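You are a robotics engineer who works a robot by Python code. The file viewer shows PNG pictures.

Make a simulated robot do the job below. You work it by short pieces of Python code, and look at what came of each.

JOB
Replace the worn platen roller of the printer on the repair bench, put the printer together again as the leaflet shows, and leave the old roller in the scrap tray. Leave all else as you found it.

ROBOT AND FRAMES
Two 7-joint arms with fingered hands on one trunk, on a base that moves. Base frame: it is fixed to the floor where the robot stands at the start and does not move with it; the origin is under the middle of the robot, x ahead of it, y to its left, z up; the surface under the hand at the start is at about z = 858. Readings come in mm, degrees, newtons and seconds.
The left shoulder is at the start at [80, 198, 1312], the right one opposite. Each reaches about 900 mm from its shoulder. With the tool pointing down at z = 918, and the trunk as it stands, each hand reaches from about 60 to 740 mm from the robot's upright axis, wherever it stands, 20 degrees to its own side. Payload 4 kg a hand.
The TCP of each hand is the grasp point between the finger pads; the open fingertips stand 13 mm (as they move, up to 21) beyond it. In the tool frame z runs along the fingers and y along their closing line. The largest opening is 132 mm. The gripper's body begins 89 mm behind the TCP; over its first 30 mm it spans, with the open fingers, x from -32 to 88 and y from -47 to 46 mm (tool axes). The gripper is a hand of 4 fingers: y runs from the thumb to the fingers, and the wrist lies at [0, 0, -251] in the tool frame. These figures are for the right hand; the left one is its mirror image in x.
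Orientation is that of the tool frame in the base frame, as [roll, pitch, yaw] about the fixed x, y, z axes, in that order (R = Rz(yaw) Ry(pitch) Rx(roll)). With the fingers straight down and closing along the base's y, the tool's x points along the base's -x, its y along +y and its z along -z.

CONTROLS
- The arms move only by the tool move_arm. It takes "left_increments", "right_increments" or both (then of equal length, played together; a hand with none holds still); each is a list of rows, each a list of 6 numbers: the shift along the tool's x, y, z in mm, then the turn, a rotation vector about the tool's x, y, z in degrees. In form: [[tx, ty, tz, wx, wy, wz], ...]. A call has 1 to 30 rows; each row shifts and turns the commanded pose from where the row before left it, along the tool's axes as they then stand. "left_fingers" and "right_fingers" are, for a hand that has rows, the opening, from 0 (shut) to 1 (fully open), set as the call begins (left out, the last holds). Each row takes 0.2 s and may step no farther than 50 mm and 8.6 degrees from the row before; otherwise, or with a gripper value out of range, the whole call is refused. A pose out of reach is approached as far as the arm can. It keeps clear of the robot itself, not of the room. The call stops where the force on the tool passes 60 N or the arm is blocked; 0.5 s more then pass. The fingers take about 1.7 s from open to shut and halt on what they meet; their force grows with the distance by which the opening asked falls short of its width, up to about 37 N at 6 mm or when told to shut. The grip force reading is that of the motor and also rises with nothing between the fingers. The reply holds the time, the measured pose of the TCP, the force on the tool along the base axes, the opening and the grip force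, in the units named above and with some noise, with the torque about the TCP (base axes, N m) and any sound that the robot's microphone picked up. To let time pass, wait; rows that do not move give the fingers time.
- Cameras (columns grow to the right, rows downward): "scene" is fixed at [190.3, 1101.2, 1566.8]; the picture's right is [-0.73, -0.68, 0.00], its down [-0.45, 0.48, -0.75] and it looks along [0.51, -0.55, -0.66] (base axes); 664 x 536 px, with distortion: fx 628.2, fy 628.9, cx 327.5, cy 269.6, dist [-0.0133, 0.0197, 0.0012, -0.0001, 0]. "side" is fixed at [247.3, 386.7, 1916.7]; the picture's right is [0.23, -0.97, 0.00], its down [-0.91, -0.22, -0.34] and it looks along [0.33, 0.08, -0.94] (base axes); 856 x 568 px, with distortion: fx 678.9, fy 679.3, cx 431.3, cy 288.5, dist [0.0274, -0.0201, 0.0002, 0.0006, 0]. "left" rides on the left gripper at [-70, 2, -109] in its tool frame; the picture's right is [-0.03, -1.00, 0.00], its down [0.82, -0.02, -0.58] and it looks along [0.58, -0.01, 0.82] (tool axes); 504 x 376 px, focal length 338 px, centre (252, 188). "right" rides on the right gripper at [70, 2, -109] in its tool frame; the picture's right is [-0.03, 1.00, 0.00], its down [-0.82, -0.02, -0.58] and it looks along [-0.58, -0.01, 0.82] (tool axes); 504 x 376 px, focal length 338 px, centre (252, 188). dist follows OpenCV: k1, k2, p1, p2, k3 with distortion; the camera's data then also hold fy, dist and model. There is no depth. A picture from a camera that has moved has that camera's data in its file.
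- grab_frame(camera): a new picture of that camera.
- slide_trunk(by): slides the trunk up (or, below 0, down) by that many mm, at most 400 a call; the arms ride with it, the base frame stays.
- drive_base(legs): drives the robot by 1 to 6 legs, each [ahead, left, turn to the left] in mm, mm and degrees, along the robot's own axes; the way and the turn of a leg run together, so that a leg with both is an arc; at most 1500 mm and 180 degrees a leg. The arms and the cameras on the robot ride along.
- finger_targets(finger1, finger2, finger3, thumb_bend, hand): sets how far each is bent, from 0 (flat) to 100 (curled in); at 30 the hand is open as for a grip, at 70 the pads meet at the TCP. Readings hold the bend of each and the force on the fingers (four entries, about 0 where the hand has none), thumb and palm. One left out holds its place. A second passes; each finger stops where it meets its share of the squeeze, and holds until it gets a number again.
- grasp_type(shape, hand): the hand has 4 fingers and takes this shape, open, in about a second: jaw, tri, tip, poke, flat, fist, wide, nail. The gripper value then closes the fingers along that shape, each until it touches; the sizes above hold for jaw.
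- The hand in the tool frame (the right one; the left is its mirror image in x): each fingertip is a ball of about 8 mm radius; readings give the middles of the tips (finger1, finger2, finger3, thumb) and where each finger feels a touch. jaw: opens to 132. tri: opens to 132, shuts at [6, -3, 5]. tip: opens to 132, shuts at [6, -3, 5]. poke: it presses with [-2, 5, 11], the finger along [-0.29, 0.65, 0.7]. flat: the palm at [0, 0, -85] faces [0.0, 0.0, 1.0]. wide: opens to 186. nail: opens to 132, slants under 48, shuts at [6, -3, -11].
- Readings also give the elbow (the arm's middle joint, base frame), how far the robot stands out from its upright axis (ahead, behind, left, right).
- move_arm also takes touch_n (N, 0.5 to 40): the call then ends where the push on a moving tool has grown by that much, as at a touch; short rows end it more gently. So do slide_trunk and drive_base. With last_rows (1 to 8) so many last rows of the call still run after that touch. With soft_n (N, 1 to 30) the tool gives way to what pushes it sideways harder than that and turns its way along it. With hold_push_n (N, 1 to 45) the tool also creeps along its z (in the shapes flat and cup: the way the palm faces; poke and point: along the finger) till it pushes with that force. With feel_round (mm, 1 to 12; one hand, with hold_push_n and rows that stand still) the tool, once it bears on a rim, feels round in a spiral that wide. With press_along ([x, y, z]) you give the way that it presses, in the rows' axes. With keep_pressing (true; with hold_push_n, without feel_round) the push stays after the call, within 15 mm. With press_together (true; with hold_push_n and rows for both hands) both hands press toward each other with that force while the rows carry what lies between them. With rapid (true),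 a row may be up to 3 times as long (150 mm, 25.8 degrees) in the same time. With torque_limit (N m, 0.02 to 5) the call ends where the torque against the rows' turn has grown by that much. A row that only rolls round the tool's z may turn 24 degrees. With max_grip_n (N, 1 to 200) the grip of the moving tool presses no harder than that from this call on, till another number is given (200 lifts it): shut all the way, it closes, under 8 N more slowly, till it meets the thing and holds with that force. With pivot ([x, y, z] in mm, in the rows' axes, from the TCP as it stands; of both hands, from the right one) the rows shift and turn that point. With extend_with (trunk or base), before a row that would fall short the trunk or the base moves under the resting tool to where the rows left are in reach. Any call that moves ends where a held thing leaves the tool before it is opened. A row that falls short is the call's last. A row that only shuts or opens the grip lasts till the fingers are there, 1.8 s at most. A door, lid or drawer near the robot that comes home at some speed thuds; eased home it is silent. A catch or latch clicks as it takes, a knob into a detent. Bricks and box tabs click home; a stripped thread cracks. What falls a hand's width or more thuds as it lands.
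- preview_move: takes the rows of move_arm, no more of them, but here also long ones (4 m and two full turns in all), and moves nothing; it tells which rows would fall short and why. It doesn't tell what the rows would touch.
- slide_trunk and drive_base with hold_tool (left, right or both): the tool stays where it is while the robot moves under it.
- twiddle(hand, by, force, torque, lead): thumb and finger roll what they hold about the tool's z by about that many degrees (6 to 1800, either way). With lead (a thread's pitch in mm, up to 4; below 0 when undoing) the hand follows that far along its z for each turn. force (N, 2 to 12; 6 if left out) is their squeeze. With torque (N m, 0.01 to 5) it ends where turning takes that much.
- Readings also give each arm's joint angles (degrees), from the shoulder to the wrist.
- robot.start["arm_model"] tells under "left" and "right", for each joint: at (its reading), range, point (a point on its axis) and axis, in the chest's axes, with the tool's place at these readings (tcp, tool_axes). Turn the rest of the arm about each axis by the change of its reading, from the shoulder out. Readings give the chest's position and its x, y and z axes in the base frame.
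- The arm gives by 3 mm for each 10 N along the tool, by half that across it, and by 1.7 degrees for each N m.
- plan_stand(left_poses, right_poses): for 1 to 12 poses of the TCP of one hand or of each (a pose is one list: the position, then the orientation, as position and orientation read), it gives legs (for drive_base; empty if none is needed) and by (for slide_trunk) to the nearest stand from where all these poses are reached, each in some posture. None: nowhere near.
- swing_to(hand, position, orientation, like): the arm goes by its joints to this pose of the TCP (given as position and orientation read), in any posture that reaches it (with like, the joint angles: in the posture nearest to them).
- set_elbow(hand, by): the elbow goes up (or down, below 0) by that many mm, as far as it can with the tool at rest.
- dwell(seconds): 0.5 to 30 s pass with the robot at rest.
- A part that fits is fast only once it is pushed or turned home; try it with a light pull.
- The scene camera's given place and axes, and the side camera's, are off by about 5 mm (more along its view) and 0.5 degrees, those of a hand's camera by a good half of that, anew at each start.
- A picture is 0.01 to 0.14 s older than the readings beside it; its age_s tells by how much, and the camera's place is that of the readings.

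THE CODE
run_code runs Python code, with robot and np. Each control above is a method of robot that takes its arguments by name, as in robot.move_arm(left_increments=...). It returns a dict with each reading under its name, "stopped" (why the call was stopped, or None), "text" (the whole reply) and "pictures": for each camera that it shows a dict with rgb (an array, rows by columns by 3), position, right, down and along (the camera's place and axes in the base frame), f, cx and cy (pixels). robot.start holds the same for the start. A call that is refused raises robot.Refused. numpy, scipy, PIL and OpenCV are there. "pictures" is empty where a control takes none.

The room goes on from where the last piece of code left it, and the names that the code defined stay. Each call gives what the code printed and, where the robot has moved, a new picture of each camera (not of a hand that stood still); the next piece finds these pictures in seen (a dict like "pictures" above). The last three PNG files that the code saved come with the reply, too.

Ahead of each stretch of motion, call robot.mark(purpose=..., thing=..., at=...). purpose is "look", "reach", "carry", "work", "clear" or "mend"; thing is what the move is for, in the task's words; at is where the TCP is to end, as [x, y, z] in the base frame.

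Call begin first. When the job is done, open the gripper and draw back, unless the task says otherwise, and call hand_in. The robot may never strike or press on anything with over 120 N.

Request:
begin()

```text
The code runs in /workdir/runs/start0.
clock: 0.0
left_position: [405.2, 428.9, 995.8]
left_orientation: [-180.0, -0.1, 179.9]
left_wrist_force: [-0.1, 0.0, 0.3]
left_moment: [0.04, 0.01, 0.0]
left_width: 131.9
left_grip_force: 0.1
left_shape: jaw
left_bend: [30.0, 30.0, 30.0, 30.0]
left_finger forces: [0.0, 0.0, 0.0, 0.0, 0.0, 0.0]
left_fingertips: [[-17.9, 74.8, 4.8], [18.0, 73.9, 4.9], [17.7, -73.8, 4.9], [-18.3, -73.8, 5.4]]
left_joint angles: [35.5, -21.2, 92.9, 46.5, 105.8, 163.9, 160.3]
left_elbow: [168.8, 263.5, 1138.9]
right_position: [569.6, 43.5, 1033.2]
right_orientation: [180.0, -0.1, -180.0]
right_wrist_force: [0.4, -0.1, -0.4]
right_moment: [-0.01, 0.0, -0.02]
right_width: 131.8
right_grip_force: 0.1
right_shape: jaw
right_bend: [30.0, 30.0, 30.0, 30.0]
right_finger forces: [0.0, 0.0, 0.0, 0.0, 0.0, 0.1]
right_fingertips: [[17.5, 73.5, 4.5], [-17.7, 73.9, 5.2], [-17.9, -73.5, 5.1], [17.7, -74.1, 4.6]]
right_joint angles: [-26.1, 30.3, 49.8, 38.1, 105.7, 164.1, 41.8]
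right_elbow: [309.6, -85.7, 1176.3]
trunk travel left (down, up): [-722.0, 118.0]
robot x, y, heading: [-0.4, -0.6, -0.0]
stands out: [631.0, 275.0, 512.0, 287.0]
chest position: [3.7, 2.6, 1312.5]
chest axes: [[1.0, 0.0, -0.0024], [0.0, 1.0, -0.0013], [0.0024, 0.0013, 1.0]]
at 0 s; pictures: scene, right, left, side
```

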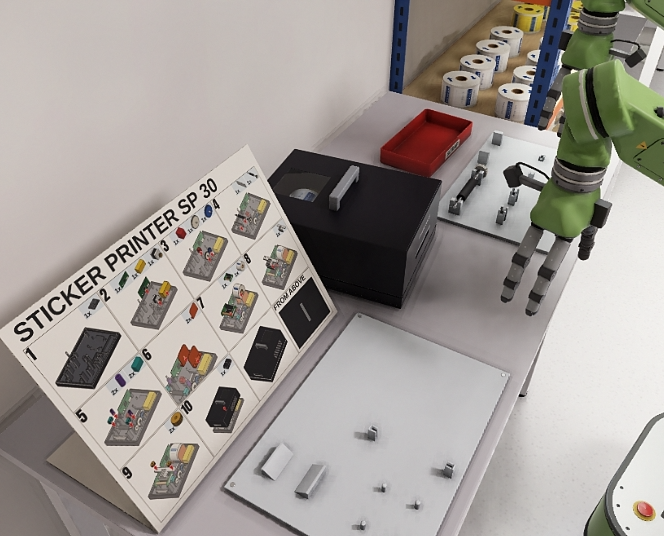

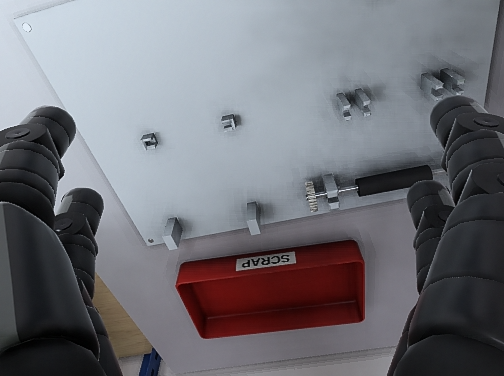

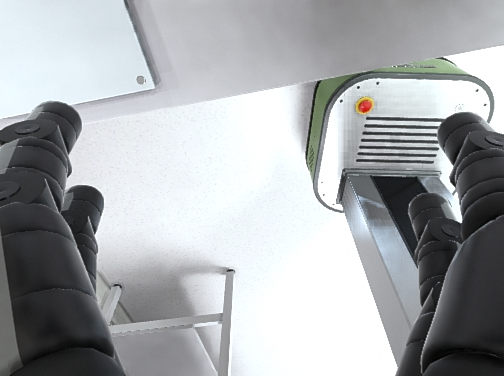

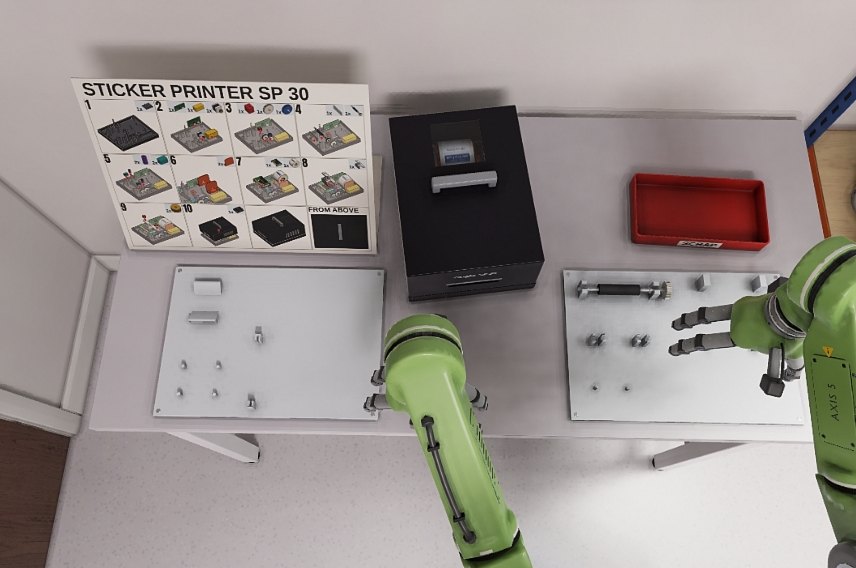

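```python
import numpy as np, cv2
from PIL import Image
S=robot.start
print(S.keys())
P=S['pictures']
for k,v in P.items():
    print(k,{kk:(vv if kk!='rgb' else vv.shape) for kk,vv in v.items()})
def crop(img,box,s,name):
    im=Image.fromarray(np.asarray(img).astype(np.uint8)).crop(box)
    im=im.resize((int(im.width*s),int(im.height*s)),Image.LANCZOS); im.save(name)
crop(P['scene']['rgb'],(0,140,350,536),3.5,'a.png')
crop(P['side']['rgb'],(65,70,390,260),4.5,'b.png')
print(S['arm_model'])
```

```text
dict_keys(['stopped', 'text', 'clock', 'left_position', 'left_orientation', 'left_wrist_force', 'left_moment', 'left_width', 'left_grip_force', 'left_shape', 'left_bend', 'left_finger forces', 'left_fingertips', 'left_joint angles', 'left_elbow', 'right_position', 'right_orientation', 'right_wrist_force', 'right_moment', 'right_width', 'right_grip_force', 'right_shape', 'right_bend', 'right_finger forces', 'right_fingertips', 'right_joint angles', 'right_elbow', 'trunk travel left (down, up)', 'robot x, y, heading', 'stands out', 'chest position', 'chest axes', 'pictures', 'arm_model'])
scene {'position': array([ 190.3, 1101.2, 1566.8]), 'right': array([-0.7307, -0.6827,  0.    ]), 'down': array([-0.4526,  0.4845, -0.7486]), 'along': array([ 0.511, -0.547, -0.663]), 'f': 628.2, 'cx': 327.5, 'cy': 269.6, 'fy': 628.9, 'dist': array([-0.0133,  0.0197,  0.0012, -0.0001,  0.    ]), 'model': 'radial', 'age_s': 0.057, 'rgb': (536, 664, 3)}
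right {'position': array([ 501.2,   45.8, 1141.5]), 'right': array([ 0.0254,  0.9997, -0.    ]), 'down': array([ 0.8184, -0.0208,  0.5743]), 'along': array([ 0.5741, -0.0147, -0.8186]), 'f': 338.1, 'cx': 252.0, 'cy': 188.0, 'age_s': 0.034, 'rgb': (376, 504, 3)}
left {'position': array([ 474.2,  428.8, 1103.6]), 'right': array([ 2.540e-02, -9.997e-01,  1.000e-04]), 'down': array([-0.8151, -0.0207,  0.5789]), 'along': array([-0.5787, -0.0147, -0.8154]), 'f': 338.1, 'cx': 252.0, 'cy': 188.0, 'age_s': 0.022, 'rgb': (376, 504, 3)}
side {'position': array([ 247.3,  386.7, 1916.7]), 'right': array([ 0.2344, -0.9721,  0.    ]), 'down': array([-0.9146, -0.2206, -0.3389]), 'along': array([ 0.3294,  0.0795, -0.9408]), 'f': 678.9, 'cx': 431.3, 'cy': 288.5, 'fy': 679.3, 'dist': array([ 0.0274, -0.0201,  0.0002,  0.0006,  0.    ]), 'model': 'radial', 'age_s': 0.071, 'rgb': (568, 856, 3)}
{'left': {'at': [35.45, -21.22, 92.86, 46.5, 105.81, 163.91, 160.33], 'range': [[-107.0, 107.0], [-66.0, 124.0], [-26.0, 95.0], [2.0, 147.0], [-164.0, 164.0], [-164.0, 164.0], [-172.0, 172.0]], 'point': [[76.6, 195.7, 100.6], [76.9, 195.9, 0.6], [27.7, 160.8, -156.1], [166.8, 259.8, -174.4], [250.8, 319.6, -159.9], [399.6, 425.6, -61.5], [399.9, 425.7, -131.5]], 'axis': [[-0.0024, -0.0013, 1.0], [0.58, -0.8146, 0.0003], [0.58, -0.8146, 0.0003], [0.58, -0.8146, 0.0003], [-0.7172, -0.5109, -0.4739], [-0.8173, -0.2921, 0.4966], [-0.0038, -0.0016, 1.0]], 'slides': [False, False, False, False, False, False, False], 'tcp': [400.6, 426.0, -312.9], 'tool_axes': [[-1.0, 0.0001, -0.0038], [0.0001, 1.0, 0.0016], [0.0038, 0.0016, -1.0]]}, 'right': {'at': [-26.14, 30.25, 49.8, 38.09, 105.68, 164.08, 41.77], 'range': [[-107.0, 107.0], [-66.0, 124.0], [-26.0, 95.0], [2.0, 147.0], [-164.0, 164.0], [-164.0, 164.0], [-172.0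, 172.0]], 'point': [[76.6, -199.3, 100.1], [76.9, -199.2, 0.1], [153.2, -161.7, -144.8], [307.2, -86.1, -137.8], [399.7, -40.7, -123.3], [563.7, 39.8, -24.9], [563.9, 40.0, -94.9]], 'axis': [[0.0024, 0.0013, -1.0], [0.4406, -0.8977, -0.0001], [0.4406, -0.8977, -0.0001], [0.4406, -0.8977, -0.0001], [0.7905, 0.3879, 0.474], [0.647, 0.5783, -0.497], [0.0027, 0.0025, -1.0]], 'slides': [False, False, False, False, False, False, False], 'tcp': [564.4, 40.4, -276.3], 'tool_axes': [[-1.0, -0.0003, -0.0027], [-0.0003, 1.0, 0.0025], [0.0027, 0.0025, -1.0]]}}
at 0 s; pictures: a.png, b.png
```

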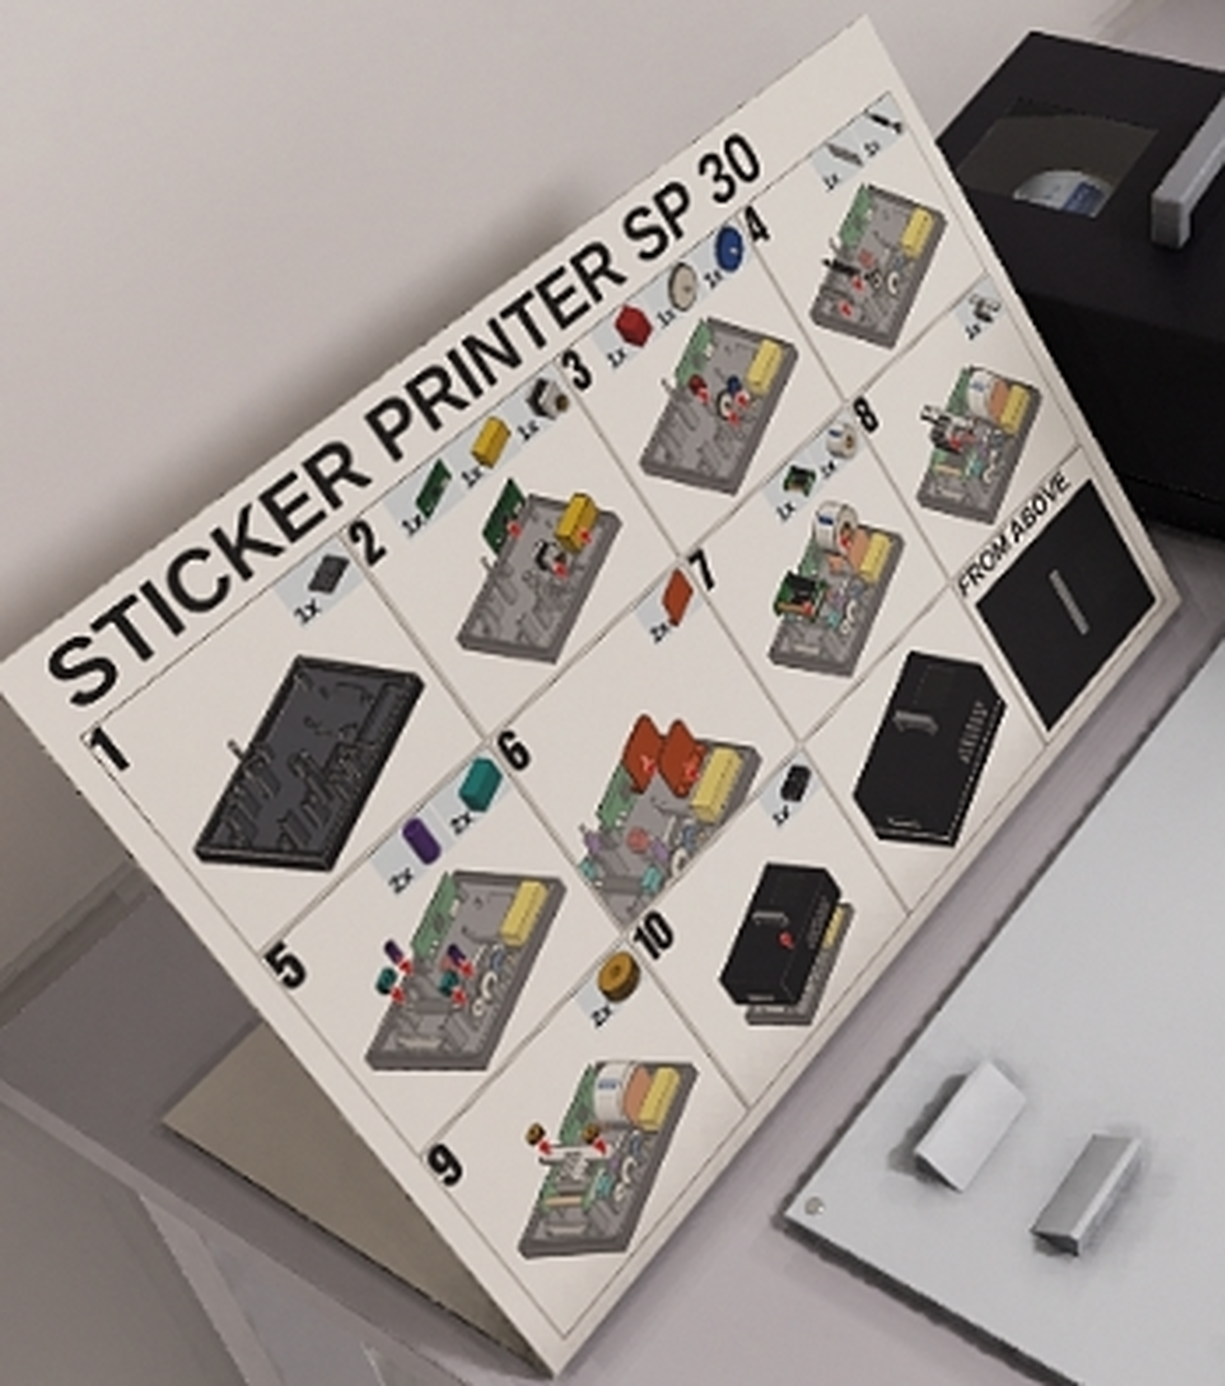

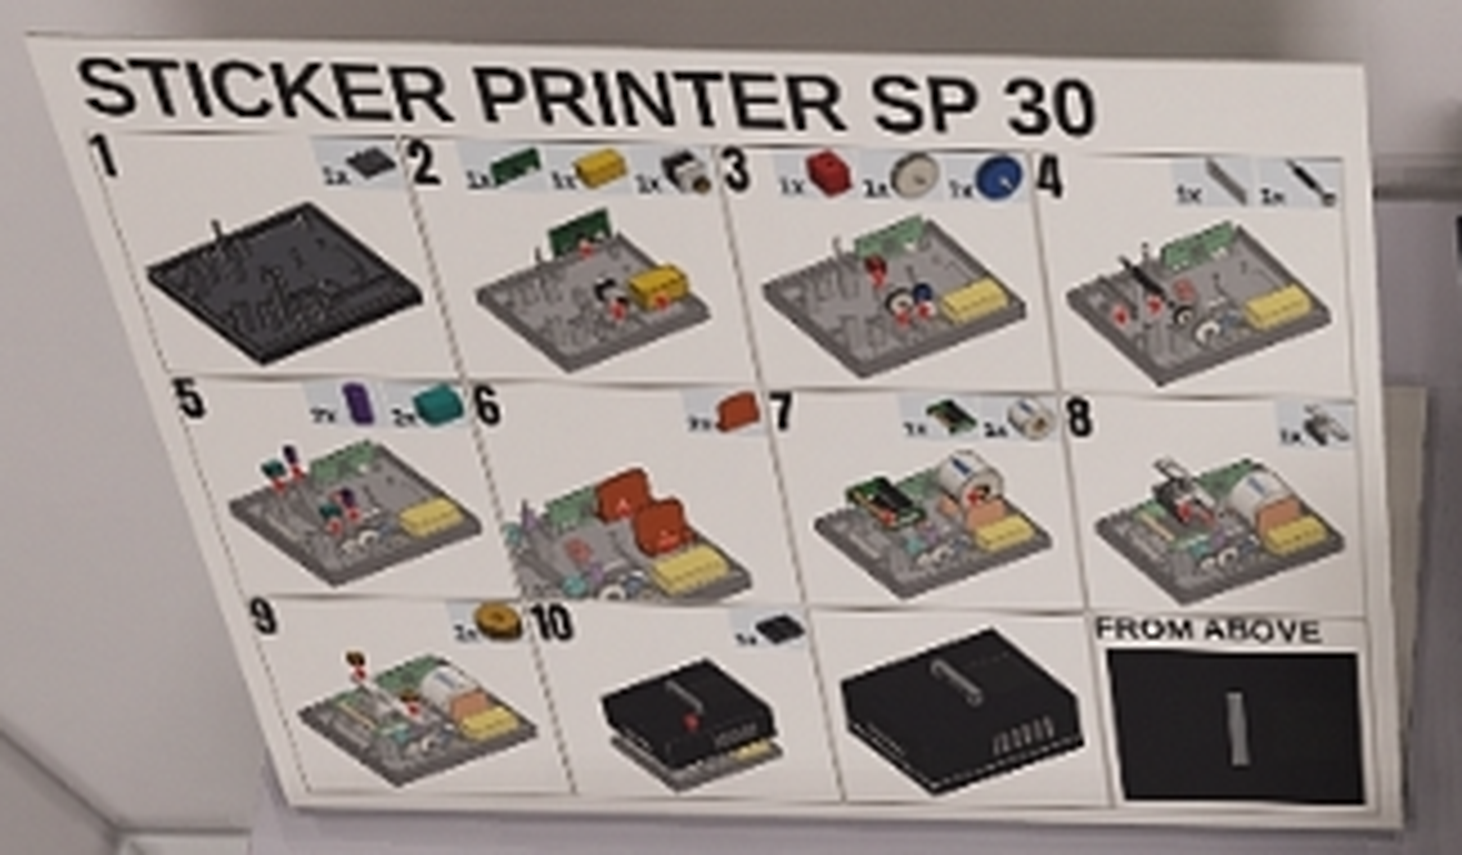

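```python
def grab(cam,n=1):
    acc=None
    for i in range(n):
        r=robot.grab_frame(camera=cam)
        p=r['pictures'][cam]
        a=p['rgb'].astype(np.float32)
        acc=a if acc is None else acc+a
    p=dict(p); p['rgb']=np.clip(acc/n,0,255)
    return p
sc0=grab('scene',6); sd0=grab('side',6); r0=grab('right',4)
crop(sd0['rgb'],(140,250,400,430),5,'a.png')
crop(sd0['rgb'],(550,160,830,440),4.5,'b.png')
crop(sc0['rgb'],(260,90,600,330),4,'c.png')
```

```text
at 0 s; pictures: a.png, b.png, c.png
```

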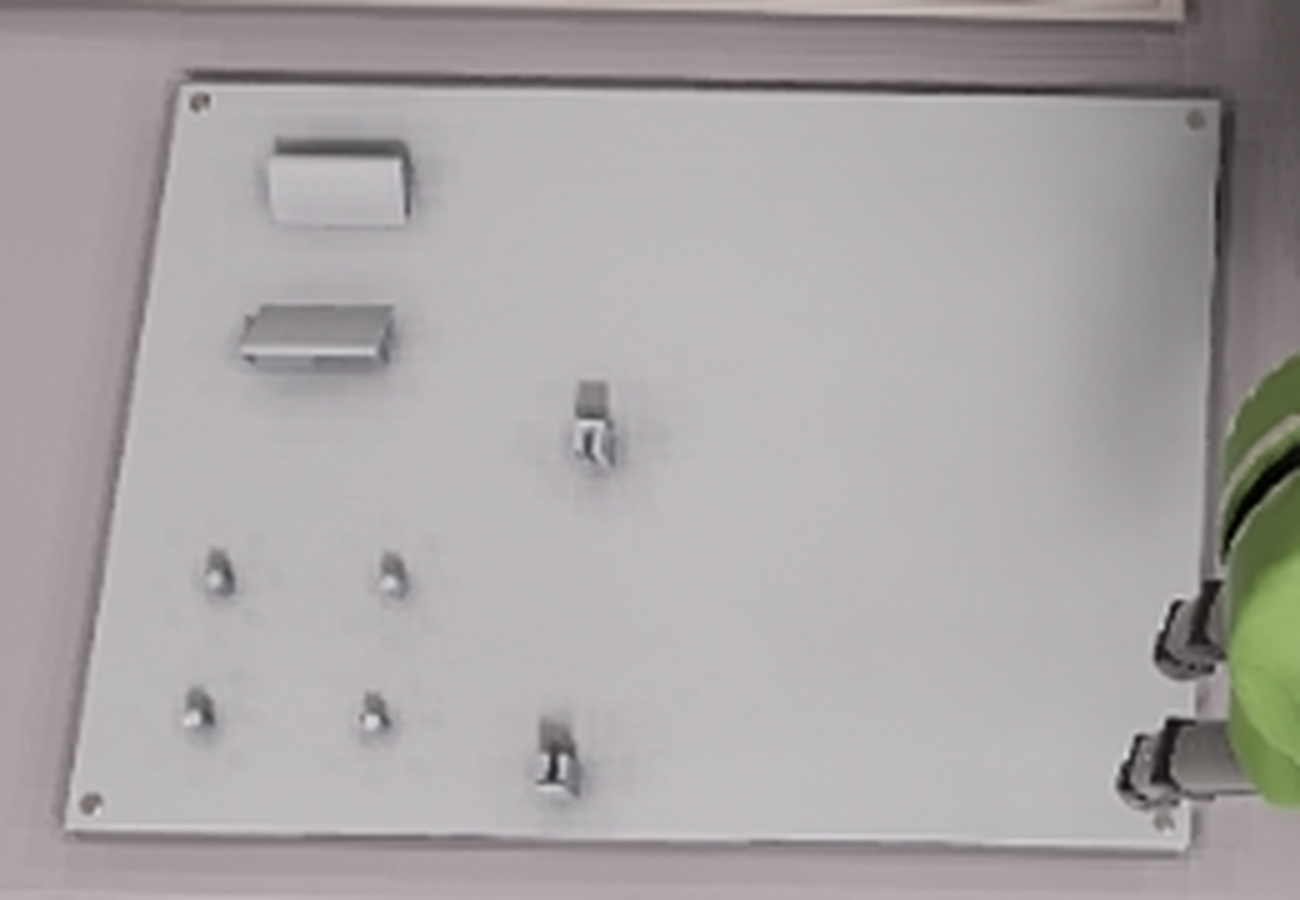

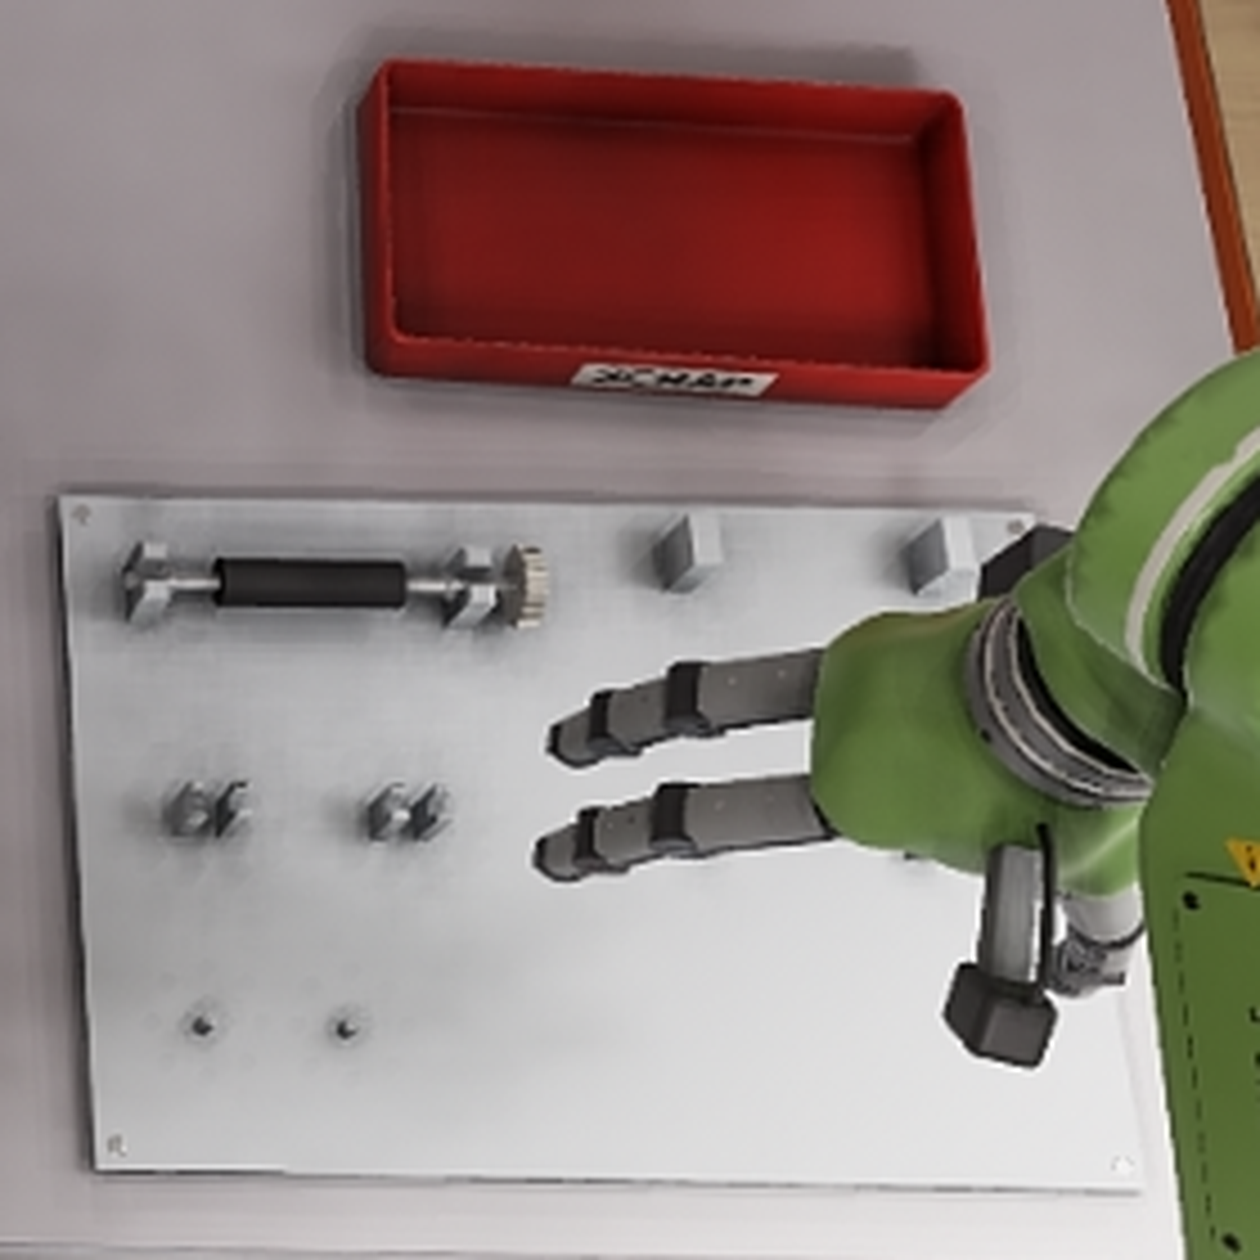

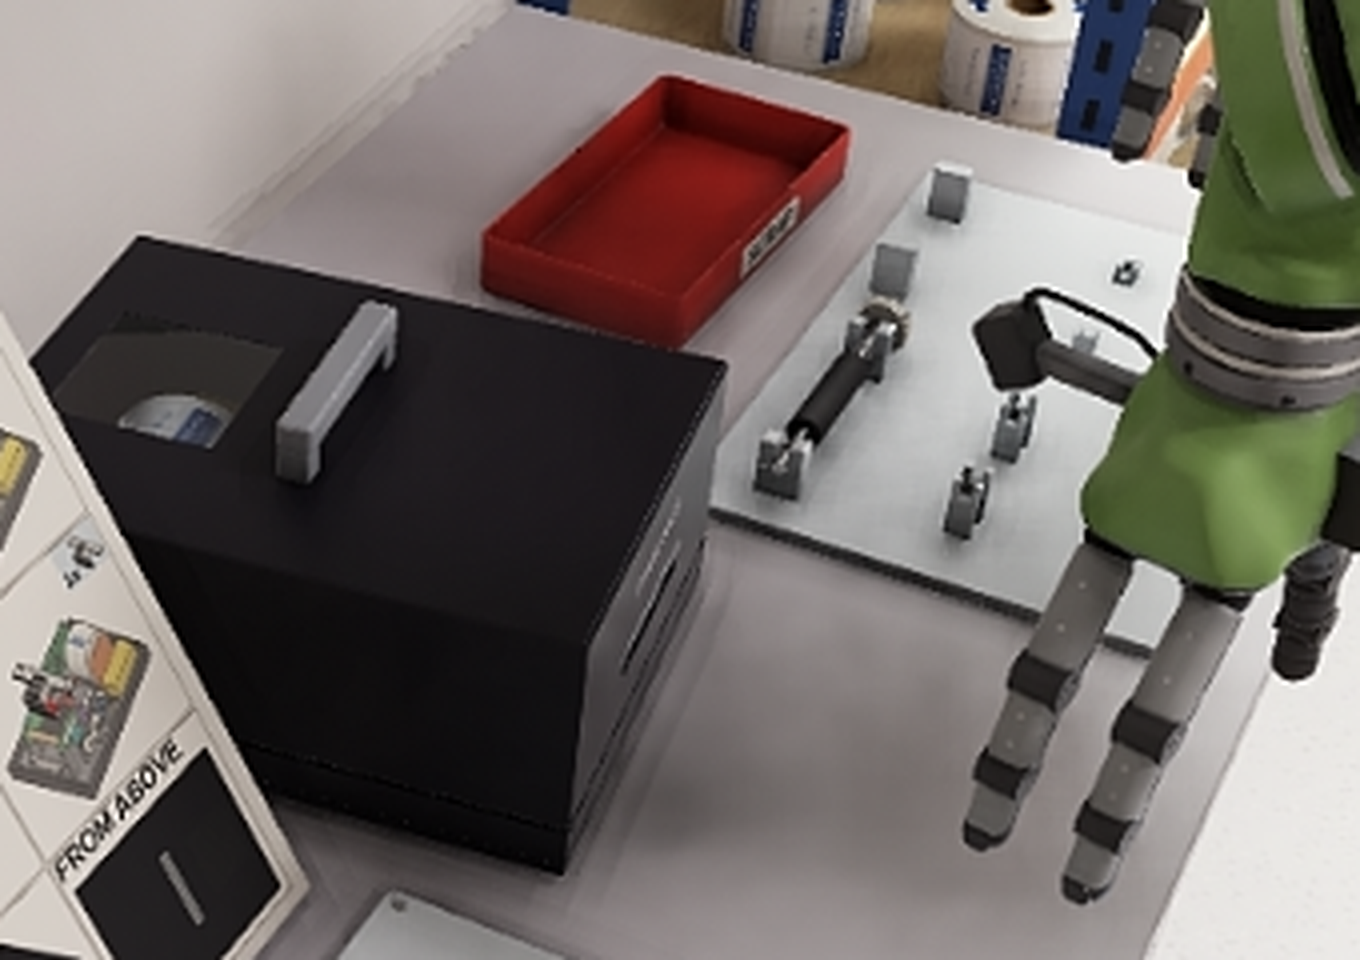

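```python
from scipy.spatial.transform import Rotation as Rot
def Kd(p):
    K=np.array([[p['f'],0,p['cx']],[0,p.get('fy',p['f']),p['cy']],[0,0,1.]])
    return K,np.array(p.get('dist',np.zeros(5)),float)
def Rc(p):
    R=np.array([p['right'],p['down'],p['along']],float)
    u,s,vt=np.linalg.svd(R); return u@vt
def ray(p,uv):
    K,d=Kd(p)
    n=cv2.undistortPoints(np.array([[uv]],float),K,d)[0,0]
    v=Rc(p).T@np.array([n[0],n[1],1.]); return np.array(p['position'],float),v/np.linalg.norm(v)
def atz(p,uv,z):
    o,v=ray(p,uv); return o+v*(z-o[2])/v[2]
def proj(p,X):
    K,d=Kd(p); X=np.atleast_2d(np.array(X,float))
    c=(X-p['position'])@Rc(p).T
    uv,_=cv2.projectPoints(c,np.zeros(3),np.zeros(3),K,d); return uv[:,0,:].squeeze()
def tri(*obs):
    A=np.zeros((3,3));b=np.zeros(3);rs=[]
    for p,uv in obs:
        o,v=ray(p,uv);M=np.eye(3)-np.outer(v,v);A+=M;b+=M@o;rs.append((o,M))
    X=np.linalg.solve(A,b)
    return X.round(1),[round(float(np.linalg.norm(M@(X-o))),1) for o,M in rs]
from PIL import ImageDraw
def view(p,box,s,name,gamma=1.0,grid=10,pts=None):
    a=np.asarray(p['rgb']).astype(np.float32)/255
    a=(a**gamma*255).astype(np.uint8)
    x0,y0,x1,y1=box
    im=Image.fromarray(a).crop(box).resize((int((x1-x0)*s),int((y1-y0)*s)),Image.BICUBIC)
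    d=ImageDraw.Draw(im)
    if grid:
        for x in range((x0//grid+1)*grid,x1,grid):
            X=(x-x0+.5)*s; d.line([(X,0),(X,8)],fill=(255,255,0)); d.text((X-8,9),str(x),fill=(255,255,0))
        for y in range((y0//grid+1)*grid,y1,grid):
            Y=(y-y0+.5)*s; d.line([(0,Y),(8,Y)],fill=(255,255,0)); d.text((10,Y-5),str(y),fill=(255,255,0))
    if pts is not None:
        for q in np.atleast_2d(pts):
            X=(q[0]-x0+.5)*s;Y=(q[1]-y0+.5)*s
            d.line([(X-5,Y),(X+5,Y)],fill=(0,255,0));d.line([(X,Y-5),(X,Y+5)],fill=(0,255,0))
    im.save(name)
def px(box,s,X,Y): return (box[0]+X/s-.5, box[1]+Y/s-.5)
view(r0,(120,50,490,270),4,'a.png',grid=20)
view(sd0,(370,90,570,320),5,'b.png',gamma=0.55,grid=20)
view(sc0,(255,135,455,320),6,'c.png',gamma=0.55,grid=20)
```

```text
at 0 s; pictures: a.png, b.png, c.png
```

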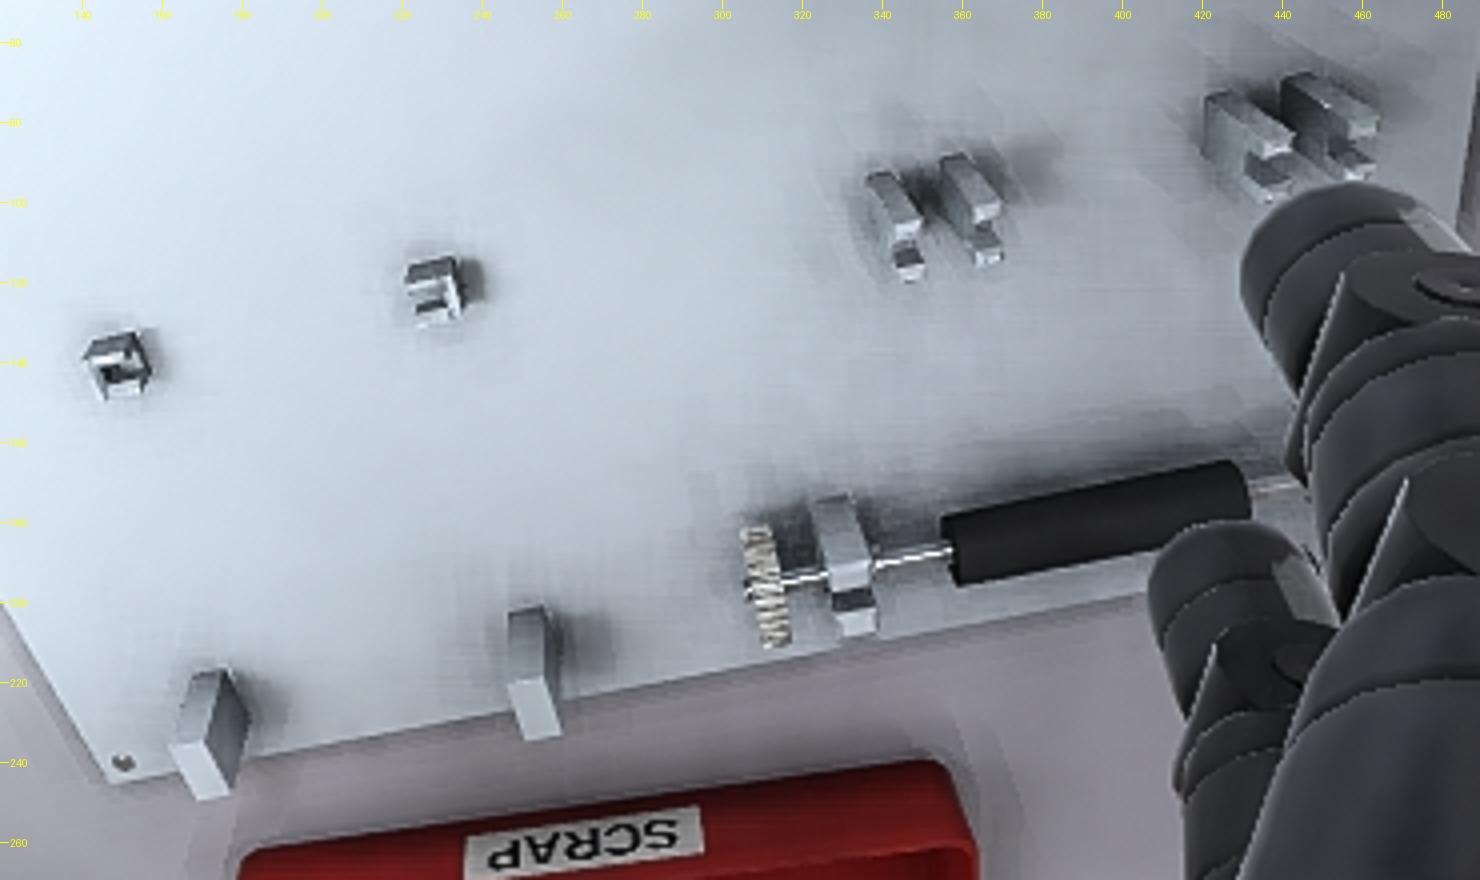

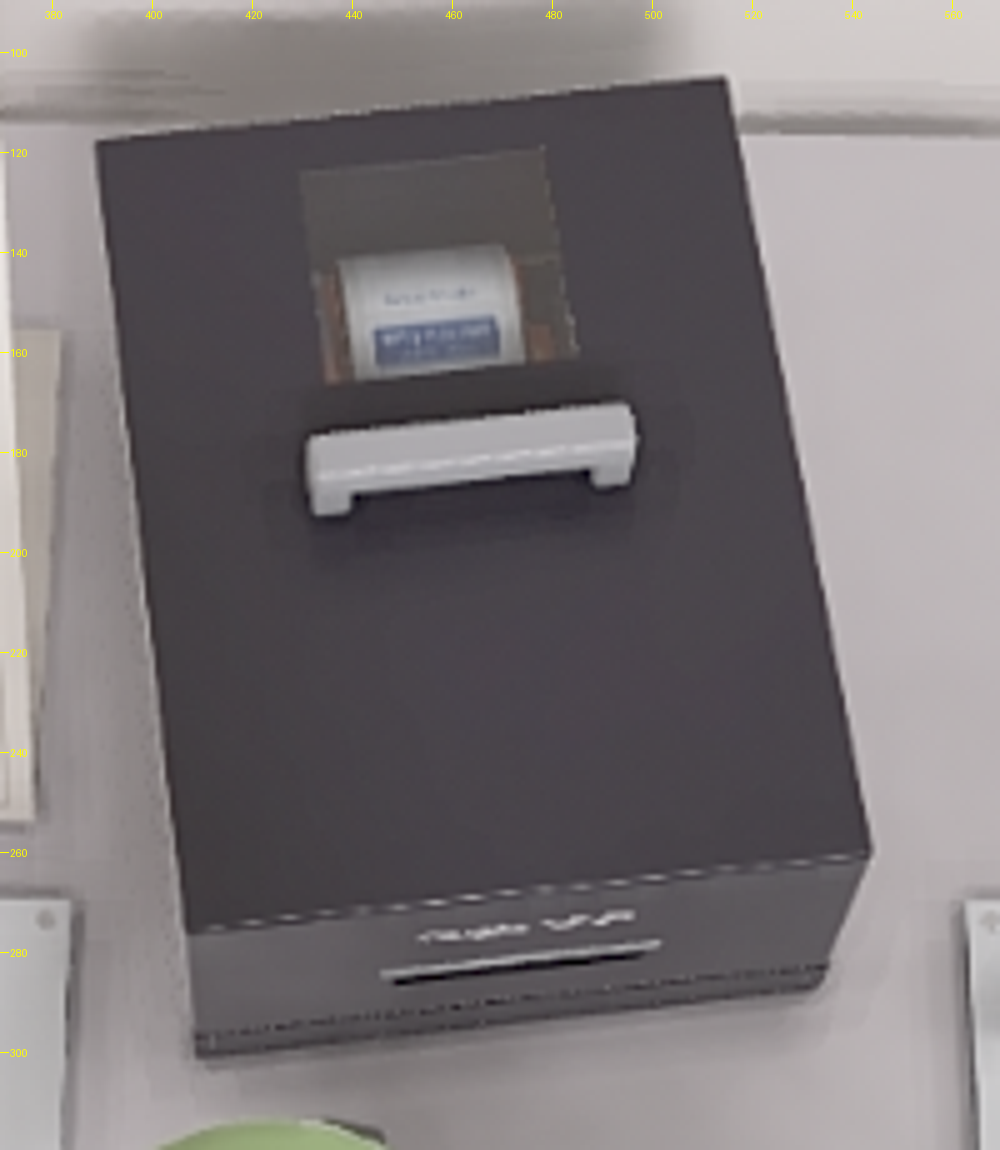

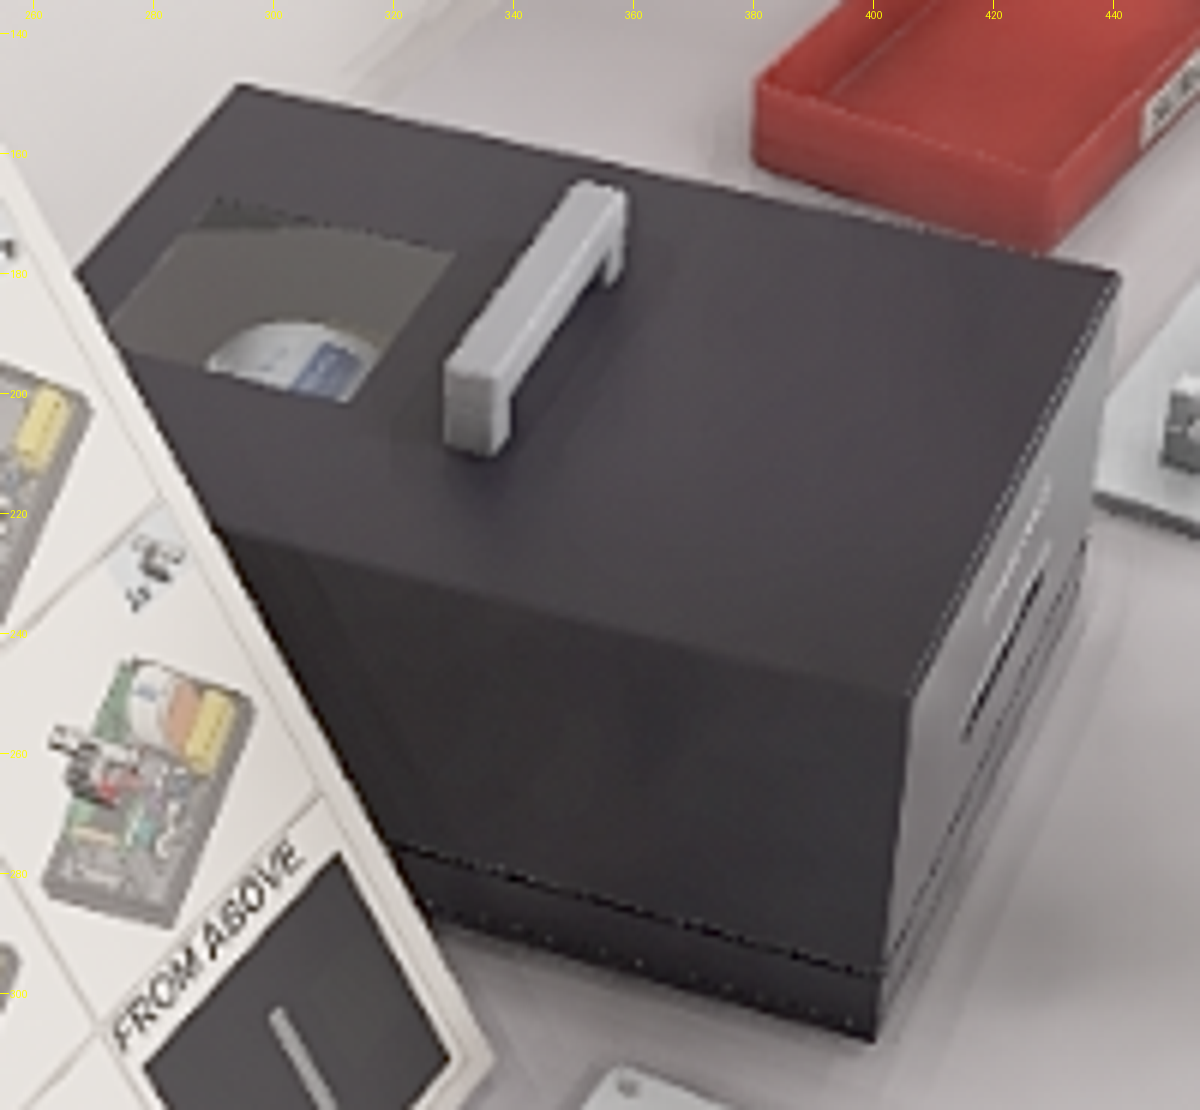

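```python
B=(370,90,570,320);C=(255,135,455,320)
sdp=lambda X,Y:(sd0,px(B,5,X,Y)); scp=lambda X,Y:(sc0,px(C,6,X,Y))
print('top FL',tri(sdp(187,933),scp(911,700)))
print('top FR',tri(sdp(873,853),scp(1120,270)))
print('top BR',tri(sdp(727,75),scp(238,84)))
print('bot FL',tri(sdp(197,1060),scp(876,1043)))
print('seam FL',tri(sdp(195,1037),scp(884,972)))
print('handle top L',tri(sdp(308,453),scp(470,373)))
print('handle top R',tri(sdp(634,420),scp(600,185)))
print('handle foot FL',tri(sdp(312,516),scp(495,458)))
print('screw Lplate BR',tri(sdp(46,919),scp(628,1086)))
view(sc0,(215,305,520,536),4.5,'a.png',grid=20)
view(sc0,(430,110,570,260),8,'b.png',grid=10)
view(sd0,(555,262,815,430),5.5,'c.png',grid=20)
```

```text
top FL (array([587.6, 506. , 976.9]), [0.7, 0.7])
top FR (array([661.5, 313.1, 975. ]), [1.1, 1.1])
top BR (array([920.6, 408.6, 972.2]), [0.0, 0.0])
bot FL (array([587. , 506.5, 859.9]), [0.3, 0.3])
seam FL (array([586.6, 506.3, 885.6]), [0.8, 0.8])
handle top L (array([ 736.5,  505. , 1002.9]), [0.5, 0.5])
handle top R (array([ 772.6,  411.5, 1000.9]), [0.2, 0.2])
handle foot FL (array([729.6, 502.1, 977.2]), [0.1, 0.1])
screw Lplate BR (array([621.6, 566.9, 864.6]), [0.3, 0.3])
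at 0 s; pictures: a.png, b.png, c.png
```

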